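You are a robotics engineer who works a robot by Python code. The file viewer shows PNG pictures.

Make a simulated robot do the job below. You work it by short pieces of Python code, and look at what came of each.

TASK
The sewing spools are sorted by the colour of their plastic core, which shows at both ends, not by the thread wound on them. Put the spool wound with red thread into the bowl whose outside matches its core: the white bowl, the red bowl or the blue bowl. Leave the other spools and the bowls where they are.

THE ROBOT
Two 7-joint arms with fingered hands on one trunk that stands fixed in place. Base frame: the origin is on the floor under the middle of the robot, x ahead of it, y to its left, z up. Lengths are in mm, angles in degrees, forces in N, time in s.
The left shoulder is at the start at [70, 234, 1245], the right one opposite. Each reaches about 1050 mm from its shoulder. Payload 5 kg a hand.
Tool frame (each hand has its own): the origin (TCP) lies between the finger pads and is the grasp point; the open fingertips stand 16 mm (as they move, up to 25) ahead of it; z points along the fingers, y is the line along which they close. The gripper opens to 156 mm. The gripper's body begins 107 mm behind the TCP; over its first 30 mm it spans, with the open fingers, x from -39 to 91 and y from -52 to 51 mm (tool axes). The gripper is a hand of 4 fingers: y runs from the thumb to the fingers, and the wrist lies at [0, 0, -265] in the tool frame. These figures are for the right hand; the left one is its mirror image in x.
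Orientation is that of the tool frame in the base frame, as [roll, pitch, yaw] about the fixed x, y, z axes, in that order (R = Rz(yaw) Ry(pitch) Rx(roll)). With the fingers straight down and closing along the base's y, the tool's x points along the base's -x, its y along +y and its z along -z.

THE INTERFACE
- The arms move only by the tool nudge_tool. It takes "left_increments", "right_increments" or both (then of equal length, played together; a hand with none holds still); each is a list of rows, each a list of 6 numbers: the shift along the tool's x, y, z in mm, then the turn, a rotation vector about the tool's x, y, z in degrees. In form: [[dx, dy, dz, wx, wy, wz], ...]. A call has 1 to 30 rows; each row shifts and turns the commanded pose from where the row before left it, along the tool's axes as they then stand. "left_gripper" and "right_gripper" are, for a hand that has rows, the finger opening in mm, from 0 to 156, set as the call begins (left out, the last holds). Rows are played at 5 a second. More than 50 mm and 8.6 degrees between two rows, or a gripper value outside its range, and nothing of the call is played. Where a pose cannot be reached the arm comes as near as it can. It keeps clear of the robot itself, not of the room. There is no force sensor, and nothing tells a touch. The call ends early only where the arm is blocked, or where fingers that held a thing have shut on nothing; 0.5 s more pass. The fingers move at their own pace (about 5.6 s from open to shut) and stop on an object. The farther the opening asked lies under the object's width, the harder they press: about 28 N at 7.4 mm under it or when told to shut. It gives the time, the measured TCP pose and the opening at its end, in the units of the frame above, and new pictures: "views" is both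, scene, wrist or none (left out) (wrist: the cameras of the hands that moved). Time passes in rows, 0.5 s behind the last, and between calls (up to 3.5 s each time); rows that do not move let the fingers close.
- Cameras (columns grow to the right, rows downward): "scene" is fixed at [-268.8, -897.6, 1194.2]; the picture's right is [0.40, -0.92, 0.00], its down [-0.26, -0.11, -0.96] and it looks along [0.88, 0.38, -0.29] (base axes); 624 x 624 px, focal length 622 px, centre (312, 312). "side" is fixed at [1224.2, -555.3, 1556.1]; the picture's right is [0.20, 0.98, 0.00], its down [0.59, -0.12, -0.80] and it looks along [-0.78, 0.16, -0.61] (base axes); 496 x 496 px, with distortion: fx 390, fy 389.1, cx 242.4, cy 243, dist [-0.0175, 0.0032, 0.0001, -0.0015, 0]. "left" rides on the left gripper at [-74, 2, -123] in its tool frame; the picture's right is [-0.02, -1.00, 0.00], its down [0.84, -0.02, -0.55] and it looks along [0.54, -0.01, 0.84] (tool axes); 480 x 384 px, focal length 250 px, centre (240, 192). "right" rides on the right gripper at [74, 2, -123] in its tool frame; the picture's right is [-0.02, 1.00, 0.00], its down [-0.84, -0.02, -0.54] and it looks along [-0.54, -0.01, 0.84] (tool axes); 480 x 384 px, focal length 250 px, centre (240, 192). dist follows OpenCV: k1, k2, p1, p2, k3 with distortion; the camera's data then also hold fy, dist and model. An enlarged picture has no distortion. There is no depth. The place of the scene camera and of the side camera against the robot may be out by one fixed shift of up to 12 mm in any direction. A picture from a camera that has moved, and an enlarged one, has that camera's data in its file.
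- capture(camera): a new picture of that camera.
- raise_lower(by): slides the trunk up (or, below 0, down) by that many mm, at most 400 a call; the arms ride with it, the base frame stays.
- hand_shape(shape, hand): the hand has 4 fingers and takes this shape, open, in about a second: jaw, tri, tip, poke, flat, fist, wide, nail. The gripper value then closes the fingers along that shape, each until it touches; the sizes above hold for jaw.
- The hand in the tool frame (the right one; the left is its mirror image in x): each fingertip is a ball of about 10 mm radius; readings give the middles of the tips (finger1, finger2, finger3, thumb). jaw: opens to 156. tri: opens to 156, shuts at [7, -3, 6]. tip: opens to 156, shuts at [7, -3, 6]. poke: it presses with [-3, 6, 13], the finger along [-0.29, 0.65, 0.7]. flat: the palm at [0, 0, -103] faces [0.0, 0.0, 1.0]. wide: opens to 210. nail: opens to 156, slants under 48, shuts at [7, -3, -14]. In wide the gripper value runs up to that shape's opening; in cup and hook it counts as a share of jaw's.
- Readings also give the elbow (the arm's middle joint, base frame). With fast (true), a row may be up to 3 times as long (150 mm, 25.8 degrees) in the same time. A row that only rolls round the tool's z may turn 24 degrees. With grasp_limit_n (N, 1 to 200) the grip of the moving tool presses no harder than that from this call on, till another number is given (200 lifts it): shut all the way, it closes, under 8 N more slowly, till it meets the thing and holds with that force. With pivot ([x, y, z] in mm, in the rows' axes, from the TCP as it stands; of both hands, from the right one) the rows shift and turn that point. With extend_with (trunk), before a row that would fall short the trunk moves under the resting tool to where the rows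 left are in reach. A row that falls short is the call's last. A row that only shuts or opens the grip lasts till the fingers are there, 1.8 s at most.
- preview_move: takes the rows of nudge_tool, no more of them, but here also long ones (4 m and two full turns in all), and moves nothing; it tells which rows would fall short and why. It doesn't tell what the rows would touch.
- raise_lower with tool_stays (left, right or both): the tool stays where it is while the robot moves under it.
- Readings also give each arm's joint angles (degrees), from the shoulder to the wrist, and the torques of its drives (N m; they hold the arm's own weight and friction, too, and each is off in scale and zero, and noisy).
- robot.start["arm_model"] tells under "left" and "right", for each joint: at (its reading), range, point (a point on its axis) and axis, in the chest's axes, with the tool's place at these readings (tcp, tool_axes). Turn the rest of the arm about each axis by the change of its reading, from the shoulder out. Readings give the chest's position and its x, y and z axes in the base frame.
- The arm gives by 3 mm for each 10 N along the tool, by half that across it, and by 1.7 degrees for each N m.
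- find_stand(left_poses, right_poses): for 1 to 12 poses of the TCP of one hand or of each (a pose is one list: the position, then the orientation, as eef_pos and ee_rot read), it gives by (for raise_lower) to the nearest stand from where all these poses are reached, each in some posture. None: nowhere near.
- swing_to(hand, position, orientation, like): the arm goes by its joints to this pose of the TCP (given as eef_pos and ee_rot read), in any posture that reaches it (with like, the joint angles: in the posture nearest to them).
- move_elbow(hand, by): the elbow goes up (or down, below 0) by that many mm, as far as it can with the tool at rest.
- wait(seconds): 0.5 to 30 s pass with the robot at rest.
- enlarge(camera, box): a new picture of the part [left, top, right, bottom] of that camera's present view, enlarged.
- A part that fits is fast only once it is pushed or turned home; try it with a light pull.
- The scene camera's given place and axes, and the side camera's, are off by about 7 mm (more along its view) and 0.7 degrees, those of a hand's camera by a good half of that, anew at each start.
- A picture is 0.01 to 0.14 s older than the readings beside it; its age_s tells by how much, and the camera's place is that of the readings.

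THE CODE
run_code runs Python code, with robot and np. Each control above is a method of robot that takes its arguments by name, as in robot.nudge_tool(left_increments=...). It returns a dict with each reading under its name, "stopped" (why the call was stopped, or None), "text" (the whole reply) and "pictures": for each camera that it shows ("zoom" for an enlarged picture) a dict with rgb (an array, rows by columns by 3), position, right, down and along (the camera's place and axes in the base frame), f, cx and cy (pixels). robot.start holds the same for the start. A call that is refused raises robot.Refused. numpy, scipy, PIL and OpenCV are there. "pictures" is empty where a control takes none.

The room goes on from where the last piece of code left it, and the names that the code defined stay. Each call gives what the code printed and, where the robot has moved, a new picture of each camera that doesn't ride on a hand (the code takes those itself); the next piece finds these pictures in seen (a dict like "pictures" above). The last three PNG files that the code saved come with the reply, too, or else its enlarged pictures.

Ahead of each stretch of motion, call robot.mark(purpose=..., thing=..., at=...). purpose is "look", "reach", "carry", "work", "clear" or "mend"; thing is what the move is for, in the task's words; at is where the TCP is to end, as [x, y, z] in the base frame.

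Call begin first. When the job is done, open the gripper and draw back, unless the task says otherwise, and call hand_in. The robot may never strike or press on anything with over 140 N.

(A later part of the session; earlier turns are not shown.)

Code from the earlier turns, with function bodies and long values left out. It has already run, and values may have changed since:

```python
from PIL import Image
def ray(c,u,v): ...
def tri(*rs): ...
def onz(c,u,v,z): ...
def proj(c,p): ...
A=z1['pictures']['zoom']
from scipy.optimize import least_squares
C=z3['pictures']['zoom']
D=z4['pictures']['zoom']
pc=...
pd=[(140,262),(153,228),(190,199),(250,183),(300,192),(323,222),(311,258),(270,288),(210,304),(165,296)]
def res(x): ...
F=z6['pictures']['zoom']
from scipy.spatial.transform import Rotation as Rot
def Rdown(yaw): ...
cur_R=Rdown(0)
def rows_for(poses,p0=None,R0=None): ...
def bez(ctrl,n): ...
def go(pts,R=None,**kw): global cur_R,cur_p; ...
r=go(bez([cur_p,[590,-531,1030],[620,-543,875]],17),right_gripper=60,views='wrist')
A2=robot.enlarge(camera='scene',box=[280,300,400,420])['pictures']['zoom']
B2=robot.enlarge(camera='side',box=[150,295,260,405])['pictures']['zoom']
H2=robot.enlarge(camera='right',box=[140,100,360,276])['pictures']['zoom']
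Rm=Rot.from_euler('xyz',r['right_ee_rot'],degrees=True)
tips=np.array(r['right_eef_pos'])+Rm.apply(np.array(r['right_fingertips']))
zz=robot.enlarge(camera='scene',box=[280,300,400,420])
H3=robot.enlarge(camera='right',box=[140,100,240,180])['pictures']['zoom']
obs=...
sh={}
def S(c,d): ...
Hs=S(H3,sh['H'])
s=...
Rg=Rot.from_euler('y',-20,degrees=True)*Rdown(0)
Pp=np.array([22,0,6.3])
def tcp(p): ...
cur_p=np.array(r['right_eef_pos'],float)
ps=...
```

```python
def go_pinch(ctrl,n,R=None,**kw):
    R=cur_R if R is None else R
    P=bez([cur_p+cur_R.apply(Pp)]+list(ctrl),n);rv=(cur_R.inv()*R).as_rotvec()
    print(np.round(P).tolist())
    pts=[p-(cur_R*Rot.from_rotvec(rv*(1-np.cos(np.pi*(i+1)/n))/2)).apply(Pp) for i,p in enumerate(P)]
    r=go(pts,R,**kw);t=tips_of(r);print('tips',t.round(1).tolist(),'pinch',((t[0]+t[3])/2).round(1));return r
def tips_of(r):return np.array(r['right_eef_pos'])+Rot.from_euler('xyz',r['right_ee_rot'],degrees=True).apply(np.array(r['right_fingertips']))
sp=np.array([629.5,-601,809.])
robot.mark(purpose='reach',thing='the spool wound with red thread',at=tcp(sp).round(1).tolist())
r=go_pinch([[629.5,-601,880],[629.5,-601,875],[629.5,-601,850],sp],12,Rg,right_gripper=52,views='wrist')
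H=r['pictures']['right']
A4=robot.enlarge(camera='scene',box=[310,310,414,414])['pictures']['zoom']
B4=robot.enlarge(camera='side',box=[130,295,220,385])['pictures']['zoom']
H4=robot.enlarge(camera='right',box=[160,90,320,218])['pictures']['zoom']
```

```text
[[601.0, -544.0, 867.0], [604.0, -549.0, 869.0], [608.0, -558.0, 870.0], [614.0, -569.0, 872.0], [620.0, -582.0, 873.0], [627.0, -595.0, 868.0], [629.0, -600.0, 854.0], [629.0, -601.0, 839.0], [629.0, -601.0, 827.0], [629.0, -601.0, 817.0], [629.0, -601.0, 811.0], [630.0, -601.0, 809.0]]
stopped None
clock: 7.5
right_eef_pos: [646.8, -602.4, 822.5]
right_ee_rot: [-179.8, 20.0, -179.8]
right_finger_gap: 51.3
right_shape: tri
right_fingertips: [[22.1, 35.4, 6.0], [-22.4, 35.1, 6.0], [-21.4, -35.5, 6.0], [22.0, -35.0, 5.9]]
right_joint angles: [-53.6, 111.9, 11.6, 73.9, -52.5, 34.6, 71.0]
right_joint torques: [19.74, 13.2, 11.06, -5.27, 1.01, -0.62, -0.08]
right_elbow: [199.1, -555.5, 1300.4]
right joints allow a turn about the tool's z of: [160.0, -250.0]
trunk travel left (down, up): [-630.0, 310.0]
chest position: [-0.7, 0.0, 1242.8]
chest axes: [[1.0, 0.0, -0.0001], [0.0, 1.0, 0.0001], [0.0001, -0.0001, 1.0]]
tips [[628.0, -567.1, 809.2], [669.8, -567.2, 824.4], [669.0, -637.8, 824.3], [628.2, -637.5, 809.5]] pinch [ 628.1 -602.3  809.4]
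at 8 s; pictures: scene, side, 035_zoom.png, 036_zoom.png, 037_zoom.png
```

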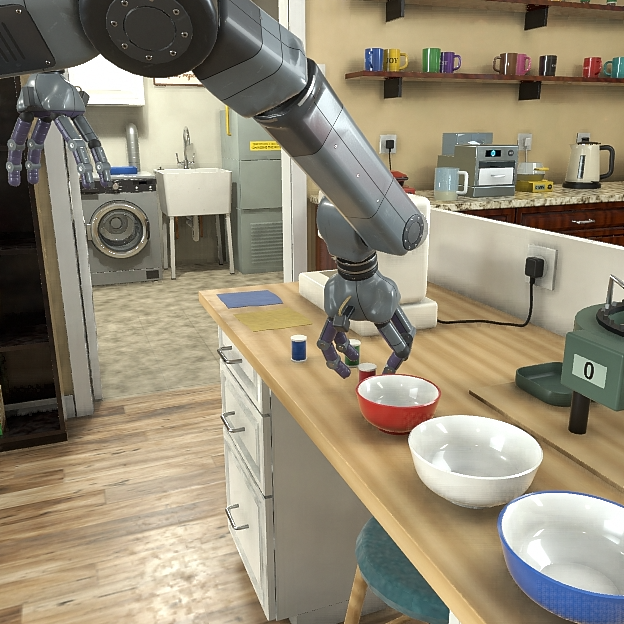

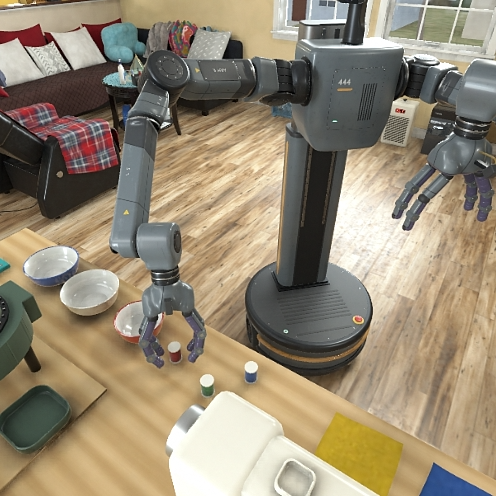

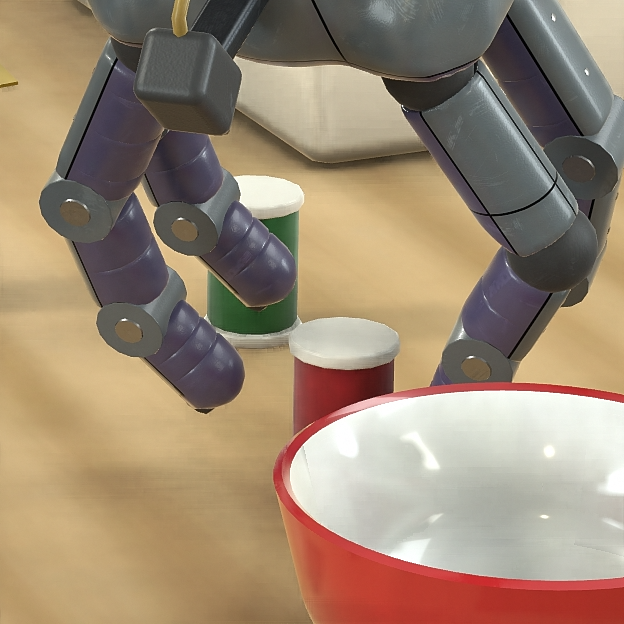

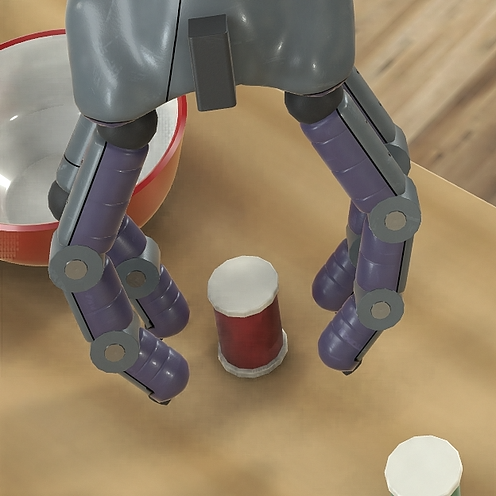

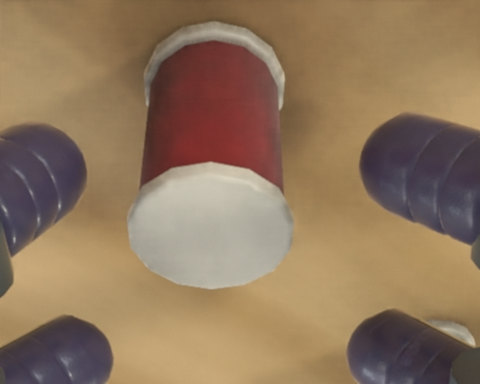

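```python
t=tips_of(r)
obs={'A':(A4,{0:(209,373),1:(262,272)}),'B':(B4,{0:(335,288),1:(342,349),2:(165,376),3:(166,314)}),'H':(H4,{0:(414,167),1:(393,356),2:(67,361),3:(34,176)})}
sh2={}
for k,(c,o) in obs.items():
    s=least_squares(lambda d:np.r_[np.concatenate([proj(S(c,d),t[i])-np.array(p) for i,p in o.items()]),(d-sh[k])*0.5],np.zeros(3));sh2[k]=s.x;print(k,s.x,np.round(s.fun,1))
ra,rb,rh=ray(S(A4,sh2['A']),344.5,337),ray(S(B4,sh2['B']),243,284),ray(S(H4,sh2['H']),211,232)
print(tri(ra,rb,rh),tri(rb,rh),tri(ra,rb))
print('old cal',tri(ray(S(A4,sh['A']),344.5,337),ray(S(B4,sh['B']),243,284)))
H5=robot.enlarge(camera='right',box=[160,90,320,218])['pictures']['zoom']
print(H4['position'],H5['position'],H['position'])
```

```text
A [10.30914699  5.8687151  -2.13949611] [-0.3  0.7  0.3 -0.7 -0.  -0.4  0. ]
B [-9.36747483 -7.1134655  -2.18423451] [-0.1  0.5 -0.9 -1.3 -0.2 -0.5  1.1  1.5 -0.2 -0.4 -0.5]
H [-4.91902895  3.25649065  0.6860053 ] [-0.1 -1.3 -1.1  2.4  0.3  0.1  0.8 -0.8 -0.6 -0.2  0.4]
(array([ 629.75673355, -604.50329699,  824.29378985]), [0.8022706876172979, 0.24050865677469002, 0.7660579987952908]) (array([ 629.44058597, -604.44303686,  823.5477037 ]), [0.001967512640073764, 0.001967512640049976]) (array([ 630.50488772, -604.45077829,  824.8351662 ]), [0.08828594022526136, 0.08828594022501807])
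old cal (array([ 630.16762119, -603.70708568,  824.9093915 ]), [0.16974788655592038, 0.16974788655610076])
[ 537.1 -600.9  912.6] [ 537.1 -600.9  912.6] [ 537.1 -600.9  912.6]
at 8 s; pictures: 039_zoom.png
```

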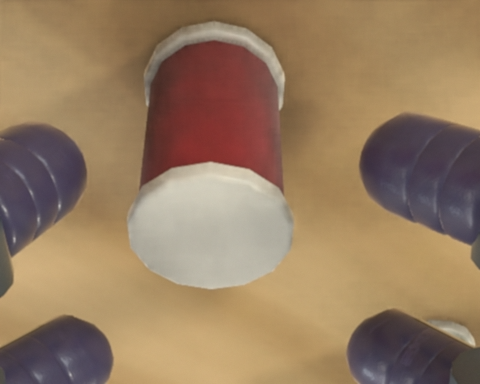

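```python
d=np.array([1.7,-2.1,0])
robot.mark(purpose='reach',thing='the spool wound with red thread',at=(np.array(r['right_eef_pos'])+d).round(1).tolist())
r=go([cur_p+d*0.5]+[cur_p+d]*5,right_gripper=19,grasp_limit_n=12,views='wrist');print(tips_of(r).round(1))
A5=robot.enlarge(camera='scene',box=[310,310,414,414])['pictures']['zoom']
B5=robot.enlarge(camera='side',box=[130,295,220,385])['pictures']['zoom']
H5=robot.enlarge(camera='right',box=[160,90,320,218])['pictures']['zoom']
```

```text
stopped None
clock: 8.9
right_eef_pos: [648.0, -603.1, 822.7]
right_ee_rot: [-179.8, 20.0, -179.8]
right_finger_gap: 24.1
right_shape: tri
right_fingertips: [[22.2, 21.0, 6.3], [-21.9, 7.6, 1.0], [-22.9, -8.7, 0.7], [21.9, -22.1, 6.1]]
right_joint angles: [-54.2, 112.0, 12.1, 73.3, -51.9, 34.7, 70.3]
right_joint torques: [19.61, 13.94, 11.02, -5.52, 1.09, -0.55, -0.04]
right_elbow: [202.5, -557.2, 1298.8]
right joints allow a turn about the tool's z of: [160.0, -240.0]
trunk travel left (down, up): [-630.0, 310.0]
chest position: [-0.7, -0.1, 1242.9]
chest axes: [[1.0, 0.0, -0.0002], [0.0, 1.0, 0.0002], [0.0002, -0.0002, 1.0]]
[[ 629.2 -582.2  809.1]
 [ 668.9 -595.4  829.2]
 [ 669.8 -611.7  829.9]
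 [ 629.6 -625.3  809.6]]
at 9 s; pictures: scene, side, 041_zoom.png, 042_zoom.png, 043_zoom.png
```

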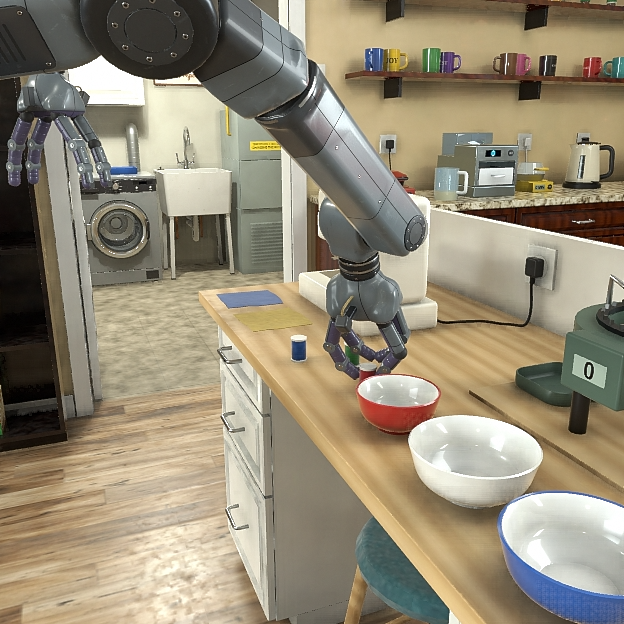

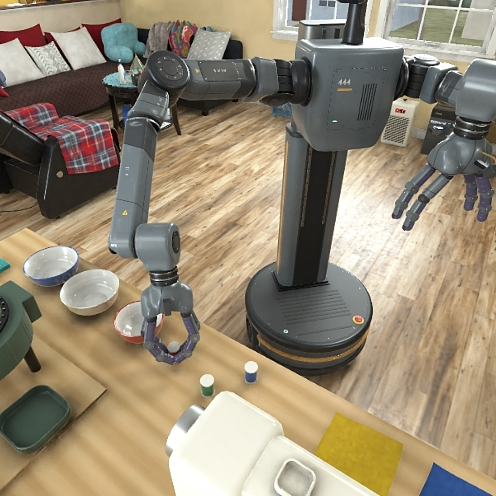

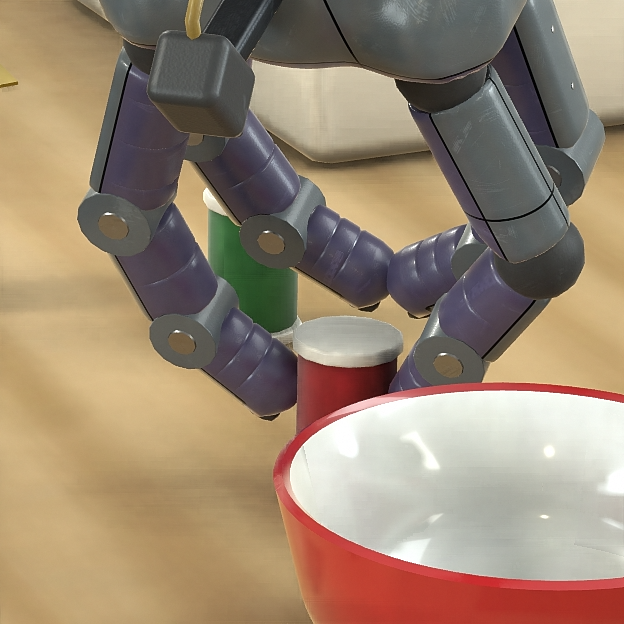

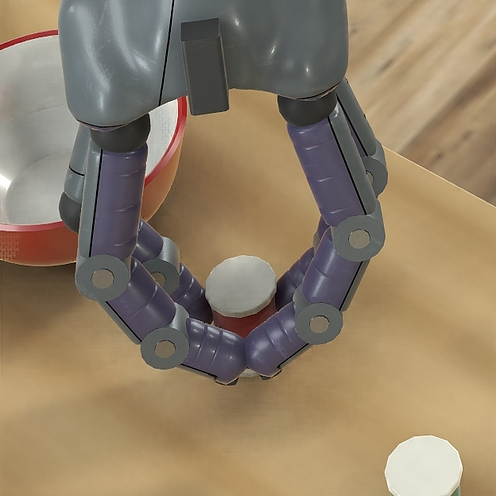

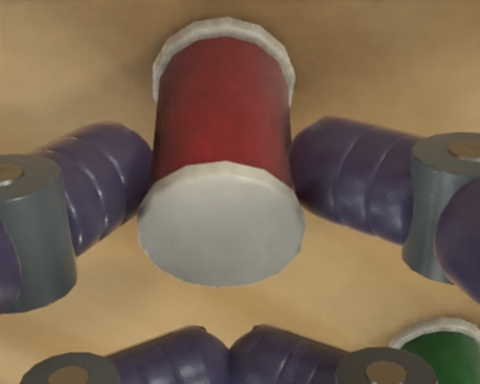

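```python
sc=S(robot.start['pictures']['scene'],sh['A']);sd=S(robot.start['pictures']['side'],sh['B'])
print('post',tri(ray(sc,577,431),ray(sd,35,368)))
print('block',tri(ray(sc,567,335),ray(sd,33,295)))
wb=np.array([407.5,-807.7])
Ds=S(D,sh['B']);Fs=S(F,sh['H']);Cs=S(C,sh['A'])
for z in (778,783,788,793):
    print(z,'D',[round(float(np.hypot(*(onz(Ds,*p,z)[:2]-wb))),1) for p in [(205,285),(220,266),(250,256),(276,260),(288,272)]],
      'F',[round(float(np.hypot(*(onz(Fs,*p,z)[:2]-wb))),1) for p in [(53,110),(62,92),(85,86),(120,101),(148,135),(65,143),(90,165)]],
      'C',[round(float(np.hypot(*(onz(Cs,*p,z)[:2]-wb))),1) for p in [(303,358),(350,354),(400,359),(440,372)]])
C2=robot.enlarge(camera='scene',box=[400,385,550,535])['pictures']['zoom']
D2=robot.enlarge(camera='side',box=[48,250,132,334])['pictures']['zoom']
```

```text
post (array([ 600.39945413, -919.98275968,  789.41172341]), [0.9373690519850689, 0.9373690519849497])
block (array([ 528.40872132, -891.38059649,  947.6726239 ]), [0.02133034873397984, 0.021330348733828098])
778 D [43.5, 48.4, 46.0, 40.5, 35.6] F [39.9, 38.3, 35.2, 29.4, 27.8, 40.1, 38.6] C [48.2, 50.8, 55.0, 57.1]
783 D [40.1, 43.1, 40.4, 36.6, 34.5] F [36.7, 37.1, 36.4, 33.0, 31.5, 35.3, 34.1] C [40.8, 42.2, 46.7, 50.1]
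788 D [37.2, 37.9, 34.8, 33.1, 34.3] F [33.9, 36.4, 38.0, 36.7, 35.2, 30.6, 29.7] C [34.1, 33.5, 38.5, 43.7]
793 D [35.0, 32.9, 29.3, 30.4, 35.0] F [31.6, 36.3, 40.0, 40.5, 39.1, 25.9, 25.4] C [28.4, 24.9, 30.7, 38.1]
at 9 s; pictures: 045_zoom.png, 046_zoom.png
```

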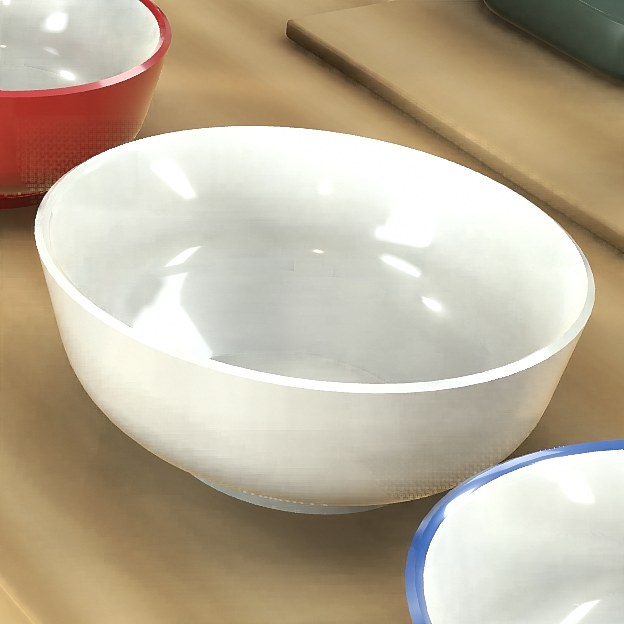

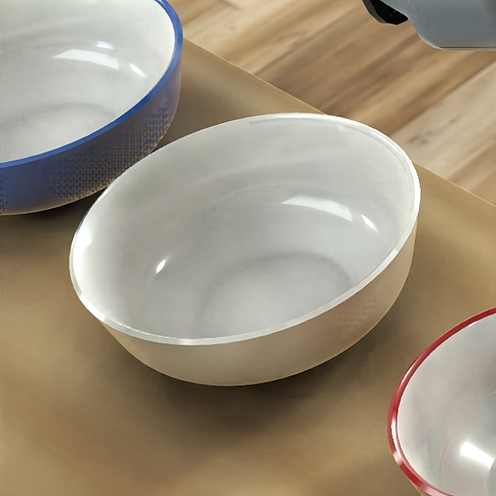

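```python
cur_p=np.array(r['right_eef_pos'],float);p0=cur_p+cur_R.apply(Pp)
robot.mark(purpose='carry',thing='the spool wound with red thread',at=tcp([*wb,819]).round(1).tolist())
r=go_pinch([[*p0[:2],900],[*p0[:2],945],[*wb,945],[*wb,925],[*wb,870]],18,views='wrist')
H6=robot.capture(camera='right')['pictures']['right']
Image.fromarray(H6['rgb']).resize((960,768),Image.LANCZOS).save('h.png')
C3=robot.enlarge(camera='scene',box=[390,350,560,520])['pictures']['zoom']
D3=robot.enlarge(camera='side',box=[38,235,132,329])['pictures']['zoom']
Image.fromarray(C3['rgb']).save('c3.png');Image.fromarray(D3['rgb']).save('d3.png')
```

```text
[[629.0, -603.0, 812.0], [629.0, -603.0, 821.0], [629.0, -604.0, 836.0], [626.0, -606.0, 856.0], [619.0, -613.0, 879.0], [603.0, -628.0, 898.0], [582.0, -647.0, 912.0], [558.0, -669.0, 921.0], [532.0, -693.0, 927.0], [506.0, -717.0, 929.0], [481.0, -740.0, 929.0], [458.0, -761.0, 927.0], [437.0, -781.0, 921.0], [420.0, -796.0, 912.0], [410.0, -805.0, 897.0], [408.0, -807.0, 882.0], [408.0, -808.0, 873.0], [408.0, -808.0, 870.0]]
stopped None
clock: 13.1
right_eef_pos: [428.6, -808.5, 884.4]
right_ee_rot: [-179.9, 20.0, -179.8]
right_finger_gap: 23.8
right_shape: tri
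right_fingertips: [[22.2, 21.0, 6.3], [-21.9, 7.6, 1.0], [-22.9, -8.7, 0.7], [21.9, -22.1, 6.1]]
right_joint angles: [26.5, 109.7, -71.9, 73.4, -35.1, 43.6, 33.3]
right_joint torques: [6.22, 26.47, 11.06, -6.55, 1.27, -0.44, 0.0]
right_elbow: [39.2, -572.7, 1331.9]
right joints allow a turn about the tool's z of: [190.0, -210.0]
trunk travel left (down, up): [-630.0, 310.0]
chest position: [-0.2, -1.2, 1246.0]
chest axes: [[1.0, 0.0, -0.0002], [0.0, 1.0, 0.0003], [0.0002, -0.0003, 1.0]]
tips [[409.8, -787.6, 870.9], [449.5, -800.8, 890.9], [450.4, -817.1, 891.6], [410.2, -830.7, 871.2]] pinch [ 410.  -809.1  871. ]
at 13 s; pictures: scene, side, h.png, c3.png, d3.png
```

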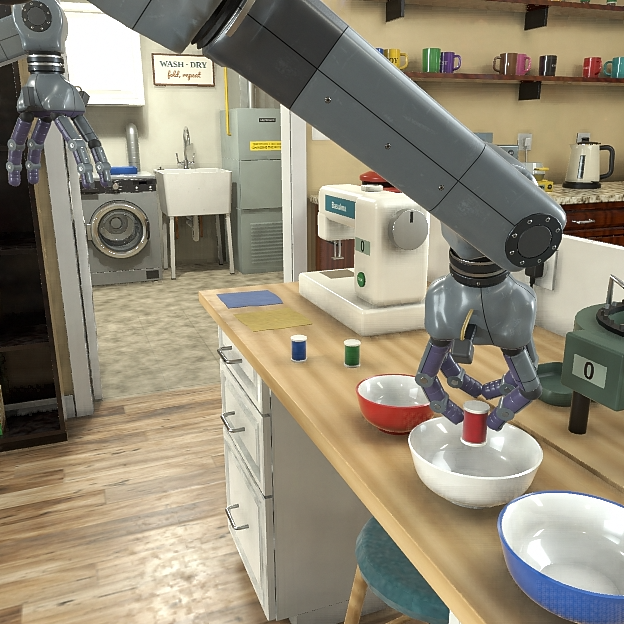

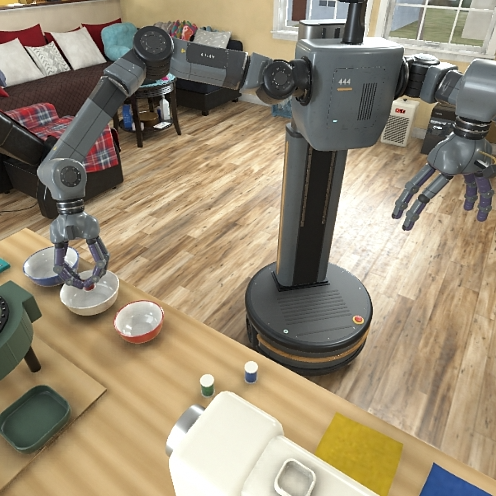

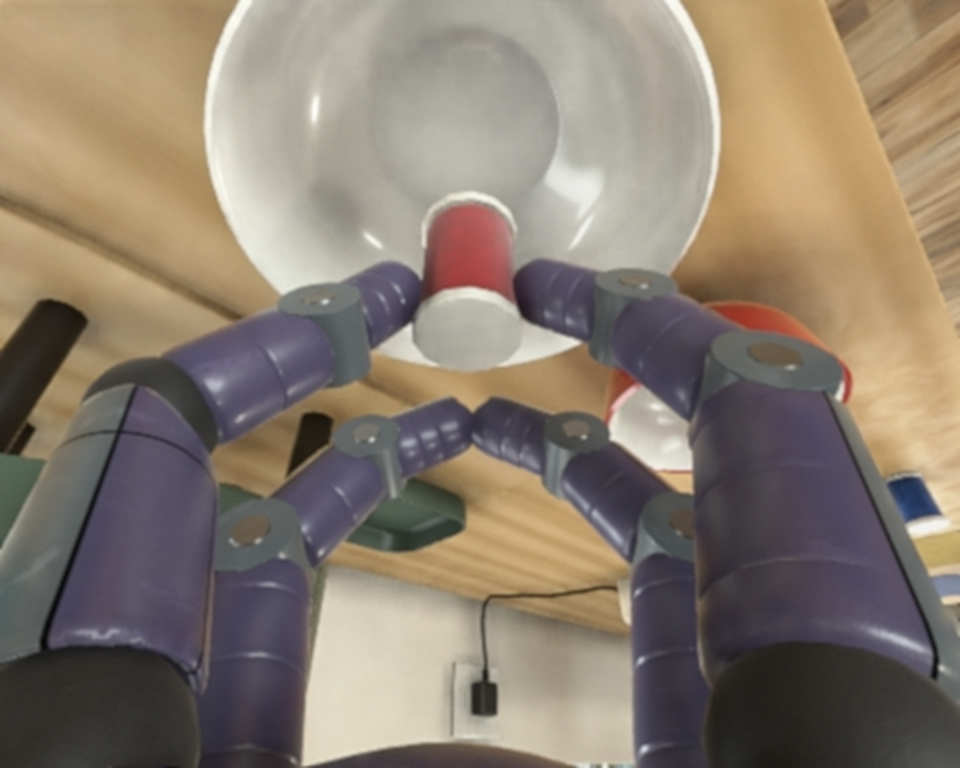

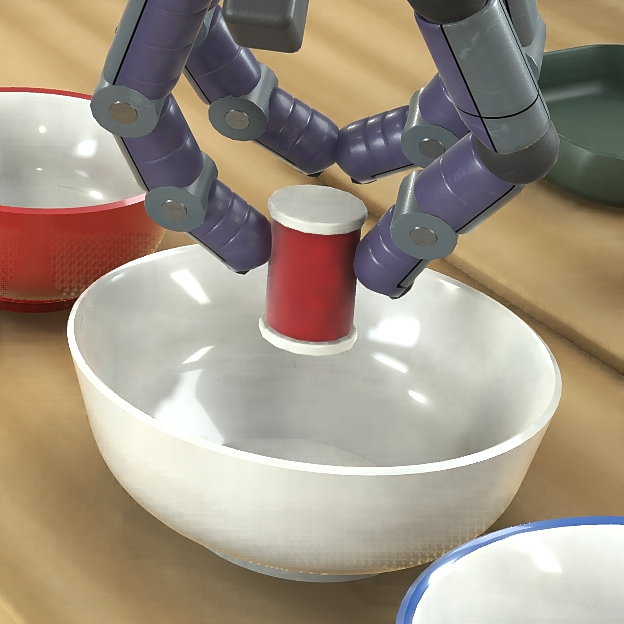

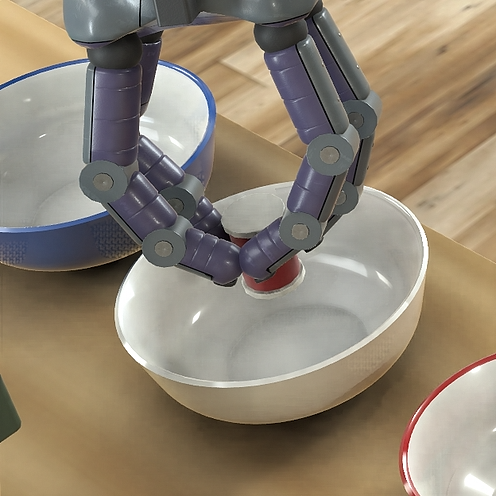

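```python
t=tips_of(r)
H6s=S(H6,sh2['H']);print(H6['position'],r['pictures']['right']['position'])
rim=np.array([(238,0),(215,50),(205,120),(213,190),(240,255),(275,305),(400,360),(540,360),(672,272),(705,210),(720,130),(708,60),(680,0)])/2
fl=np.array([(372,120),(385,70),(420,39),(465,28),(510,39),(545,72),(559,120),(548,168),(525,195),(385,168)])/2
for z in (839,841,843):
    s=least_squares(lambda x:[np.hypot(*(onz(H6s,*p,z)[:2]-x[:2]))-x[2] for p in rim],[410,-808,75]);print('rim',z,s.x.round(1),np.std(s.fun).round(2))
fd=[(196,322),(205,293),(230,268),(265,255),(300,251),(330,259),(352,280)]
fc=[(215,358),(260,353),(310,356),(350,365),(385,380)]
for z in (782,784,786,788,790):
    s=least_squares(lambda x:[np.hypot(*(onz(H6s,*p,z)[:2]-x[:2]))-x[2] for p in fl],[410,-808,35]);print('floor',z,s.x.round(1),np.std(s.fun).round(2),
      np.round([np.hypot(*(onz(S(C2,sh['A']),*p,z)[:2]-wb)) for p in fc],1),np.round([np.hypot(*(onz(S(D2,sh['B']),*p,z)[:2]-wb)) for p in fd],1))
print('spool top',tri(ray(S(C3,sh['A']),317.5,204),ray(H6s,234,167)),'bottom',tri(ray(S(C3,sh['A']),308,326),ray(H6s,234.5,116)))
```

```text
[ 318.3 -805.7  975.2] [ 318.3 -805.7  975.2]
rim 839 [ 409.  -809.3   76.1] 1.31
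rim 841 [ 407.6 -809.2   75. ] 1.29
rim 843 [ 406.2 -809.1   73.9] 1.28
floor 782 [ 410.1 -809.    35.9] 0.18 [42.6 43.1 43.9 44.3 43.7] [37.1 40.7 43.5 42.1 40.8 37.8 35.1]
floor 784 [ 409.1 -809.    35.5] 0.18 [39.8 39.8 40.5 41.  40.8] [36.3 39.  41.3 39.8 38.7 36.4 34.7]
floor 786 [ 408.1 -808.9   35.1] 0.18 [37.1 36.4 37.  37.7 38. ] [35.7 37.4 39.2 37.6 36.7 35.  34.5]
floor 788 [ 407.1 -808.8   34.8] 0.17 [34.5 33.2 33.5 34.5 35.3] [35.1 35.9 37.  35.3 34.6 33.6 34.4]
floor 790 [ 406.1 -808.8   34.4] 0.17 [32.  29.9 30.  31.3 32.7] [34.7 34.4 34.9 33.  32.7 32.4 34.4]
spool top (array([ 405.59732017, -806.74810453,  890.48062287]), [0.24240237587140093, 0.2424023758716268]) bottom (array([ 405.92906934, -806.86968326,  848.62680739]), [0.2270996842098364, 0.22709968420989837])
at 13 s; pictures: none, as the robot has not moved
```

```python
cur_p=np.array(r['right_eef_pos'],float);pn=(t[0]+t[3])/2
goal=cur_p+np.array([408.5,-808.5,817.3])-pn
robot.mark(purpose='carry',thing='the spool wound with red thread',at=goal.round(1).tolist())
r=go(bez([cur_p,goal],7),views='wrist');t=tips_of(r);print(t.round(1))
H7=robot.capture(camera='right')['pictures']['right']
Image.fromarray(H7['rgb']).resize((960,768),Image.LANCZOS).save('h.png')
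C4=robot.enlarge(camera='scene',box=[390,350,560,520])['pictures']['zoom']
D4=robot.enlarge(camera='side',box=[38,235,132,329])['pictures']['zoom']
Image.fromarray(C4['rgb']).save('c3.png');Image.fromarray(D4['rgb']).save('d3.png')
```

```text
stopped None
clock: 15.0
right_eef_pos: [426.0, -807.6, 830.3]
right_ee_rot: [-179.8, 20.1, -179.8]
right_finger_gap: 23.8
right_shape: tri
right_fingertips: [[22.2, 21.0, 6.3], [-21.9, 7.6, 1.0], [-22.9, -8.7, 0.7], [21.9, -22.1, 6.1]]
right_joint angles: [26.3, 105.0, -75.6, 71.0, -32.9, 39.5, 30.2]
right_joint torques: [6.6, 26.21, 10.38, -6.56, 1.12, -0.24, -0.01]
right_elbow: [49.6, -579.6, 1304.9]
right joints allow a turn about the tool's z of: [190.0, -210.0]
trunk travel left (down, up): [-630.0, 310.0]
chest position: [-0.2, -1.1, 1246.0]
chest axes: [[1.0, 0.0, -0.0001], [0.0, 1.0, 0.0002], [0.0001, -0.0002, 1.0]]
[[ 407.3 -786.7  816.7]
 [ 446.9 -799.9  836.9]
 [ 447.8 -816.2  837.5]
 [ 407.6 -829.8  817.1]]
at 15 s; pictures: scene, side, h.png, c3.png, d3.png
```

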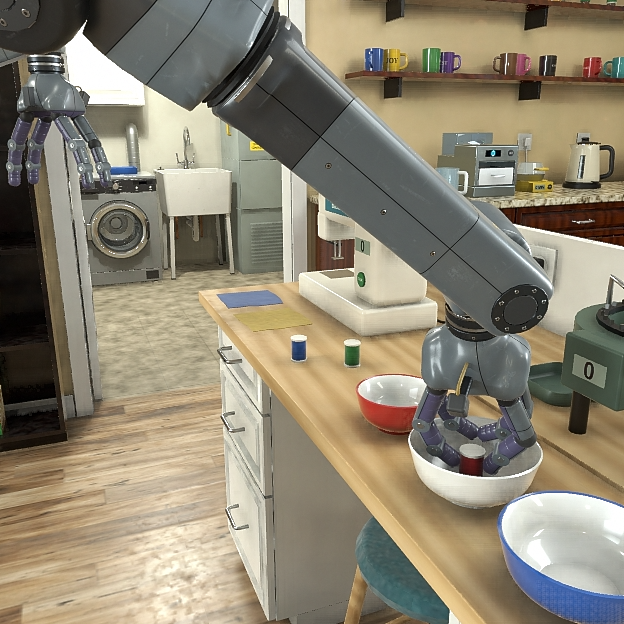

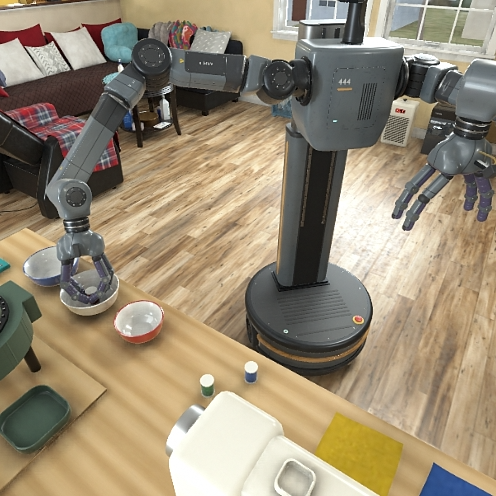

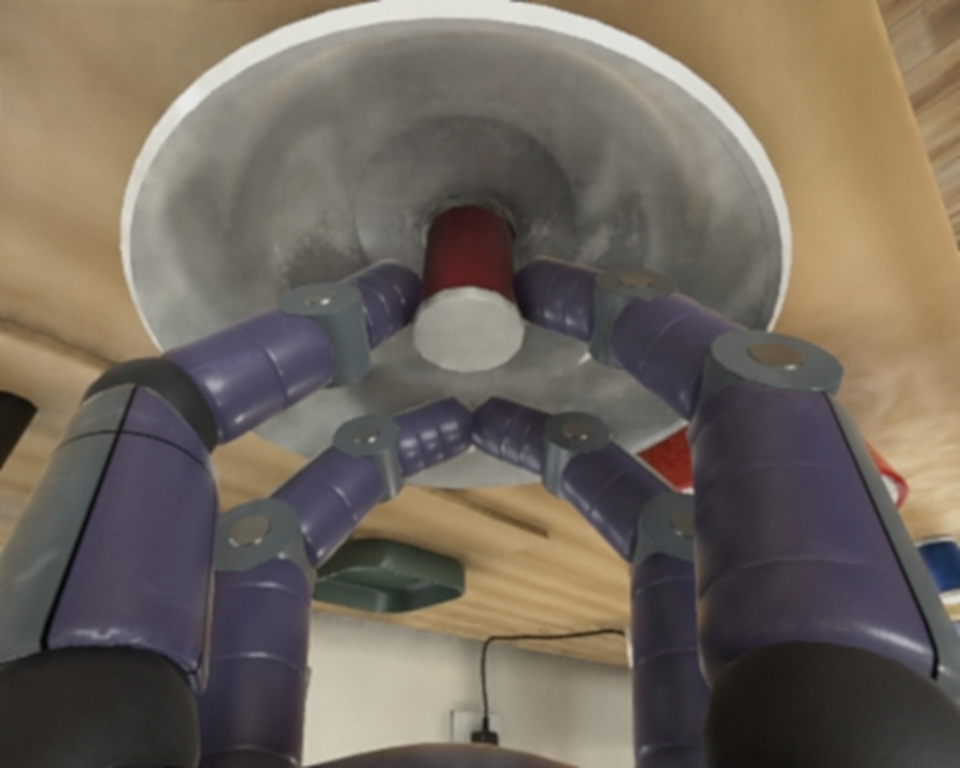

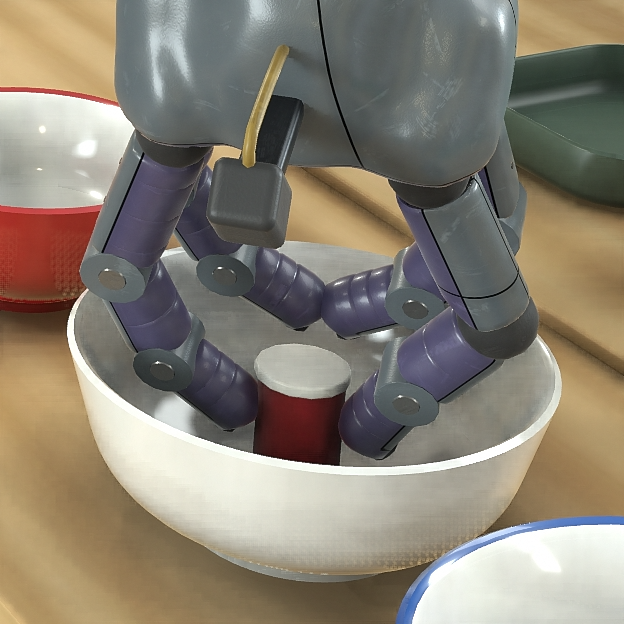

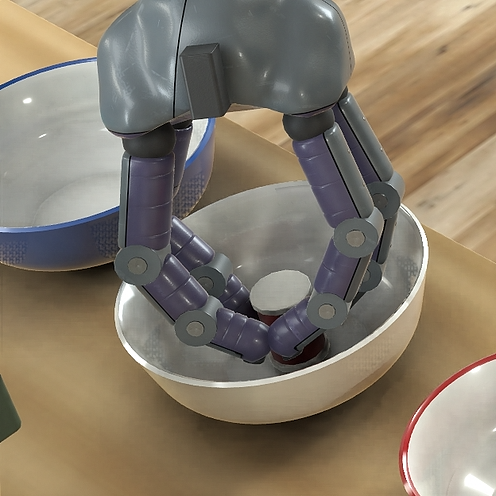

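```python
H7s=S(H7,sh2['H'])
fl2=np.array([(355,205),(362,175),(382,147),(420,122),(465,115),(520,128),(558,163),(577,205),(363,250)])/2
s=least_squares(lambda x:[np.hypot(*(onz(c,*p,x[2])[:2]-x[:2]))-x[3] for c,ps in ((H6s,fl),(H7s,fl2)) for p in ps],[408,-808,787,35]);print(s.x.round(1),np.std(s.fun))
H5s=S(H5,sh2['H'])
print('foot at pick',[ (z,np.round([np.hypot(*(onz(H5s,*p,z)[:2]-np.array([629.4,-603.8]))) for p in [(153,75),(175,35),(222,17),(270,34),(296,75)]],1)) for z in (777,779,781)])
H8=robot.enlarge(camera='right',box=[160,50,320,178])['pictures']['zoom']
```

```text
[ 406.1 -808.9  790.2   34.3] 0.28183681605228184
foot at pick [(777, array([15.3, 13.1, 12.8, 13.2, 15.7])), (779, array([15. , 13.9, 14. , 14. , 15.5])), (781, array([14.9, 14.8, 15.2, 14.9, 15.4]))]
at 15 s; pictures: 057_zoom.png
```

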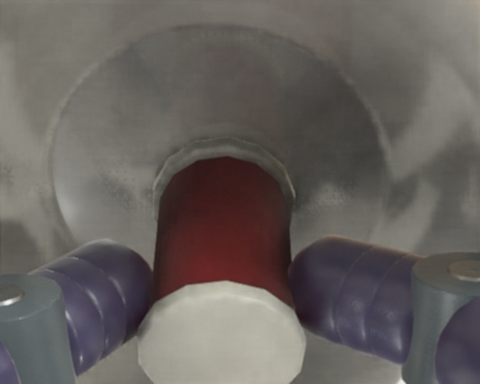

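```python
cur_p=np.array(r['right_eef_pos'],float)
end=np.array([385,-700,1020.])
robot.mark(purpose='clear',thing='the spool wound with red thread',at=end.tolist())
up=cur_p+[0,0,65]
r=go([cur_p.copy()]*4+list(bez([cur_p,up],5)),right_gripper=39)
if r['stopped'] is None:
    r=go(bez([cur_p,cur_p+[0,0,70],end],10),right_gripper=100,views='wrist')
C5=robot.enlarge(camera='scene',box=[390,370,560,540])['pictures']['zoom']
D5=robot.enlarge(camera='side',box=[15,210,175,370])['pictures']['zoom']
```

```text
stopped None
clock: 17.9
right_eef_pos: [425.4, -807.6, 896.3]
right_ee_rot: [-179.8, 20.0, -179.7]
right_finger_gap: 39.6
right_shape: tri
right_fingertips: [[22.0, 27.6, 5.6], [-22.9, 28.6, 6.2], [-21.7, -29.8, 6.5], [22.3, -29.1, 6.7]]
right_joint angles: [25.8, 111.4, -71.3, 74.7, -34.5, 43.8, 33.4]
right_joint torques: [6.09, 25.9, 10.95, -6.96, 1.34, -0.27, -0.08]
right_elbow: [35.9, -571.1, 1339.2]
right joints allow a turn about the tool's z of: [190.0, -210.0]
trunk travel left (down, up): [-630.0, 310.0]
chest position: [-0.2, -1.0, 1246.0]
chest axes: [[1.0, 0.0, -0.0001], [0.0, 1.0, 0.0002], [0.0001, -0.0002, 1.0]]
stopped None
clock: 20.3
right_eef_pos: [386.3, -699.1, 1018.5]
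right_ee_rot: [-179.8, 20.0, -179.7]
right_finger_gap: 97.5
right_shape: tri
right_fingertips: [[21.8, 59.5, 6.5], [-21.4, 59.0, 5.8], [-21.8, -58.8, 5.7], [21.3, -59.3, 6.2]]
right_joint angles: [31.4, 135.5, -69.8, 101.9, -37.0, 44.7, 43.7]
right_joint torques: [2.51, 19.97, 11.2, -7.37, 1.42, -0.33, -0.07]
right_elbow: [-38.2, -502.0, 1443.3]
right joints allow a turn about the tool's z of: [150.0, -230.0]
trunk travel left (down, up): [-630.0, 310.0]
chest position: [-1.2, 0.0, 1244.5]
chest axes: [[1.0, 0.0, -0.0001], [0.0, 1.0, 0.0003], [0.0001, -0.0003, 1.0]]
at 20 s; pictures: scene, side, 060_zoom.png, 061_zoom.png
```

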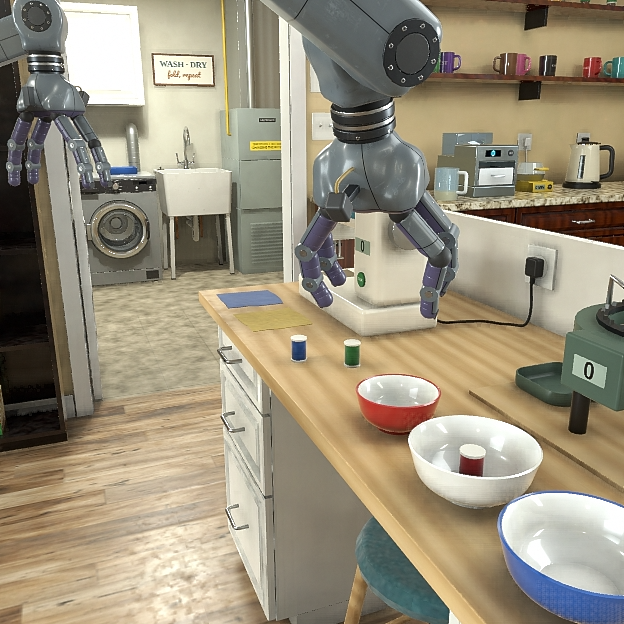

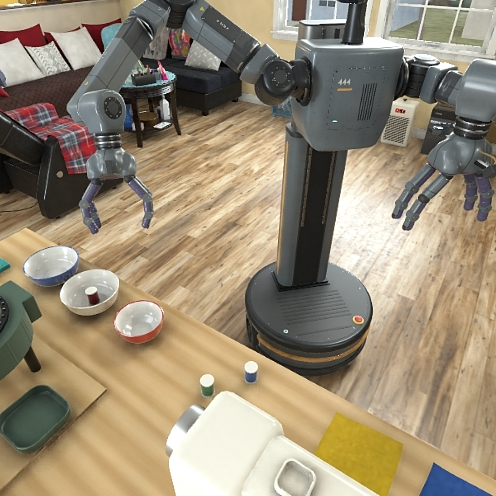

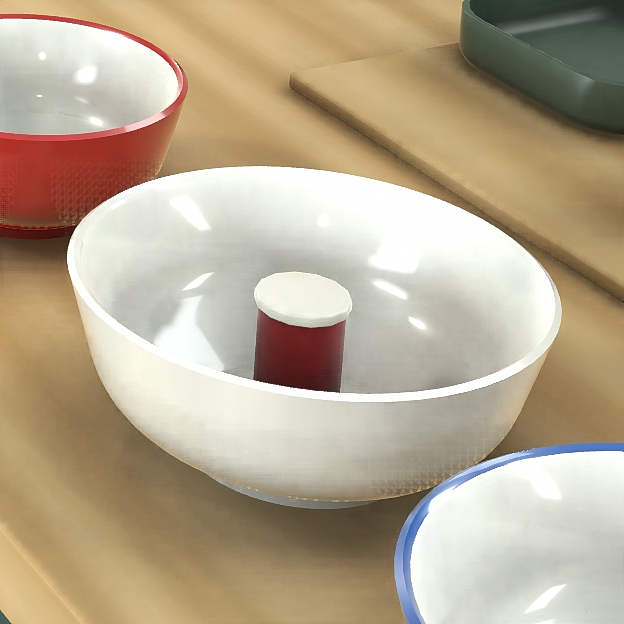

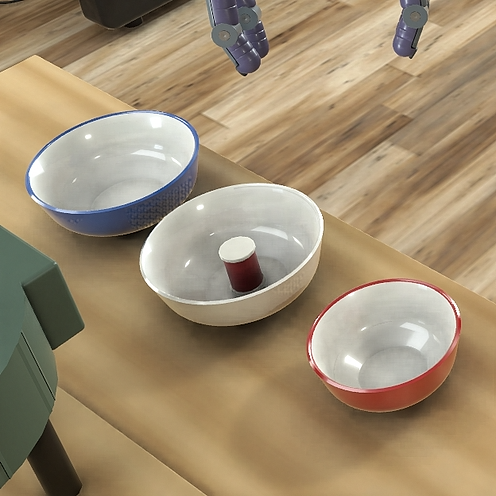

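Request:
hand_in()

```text
Handed in.
```

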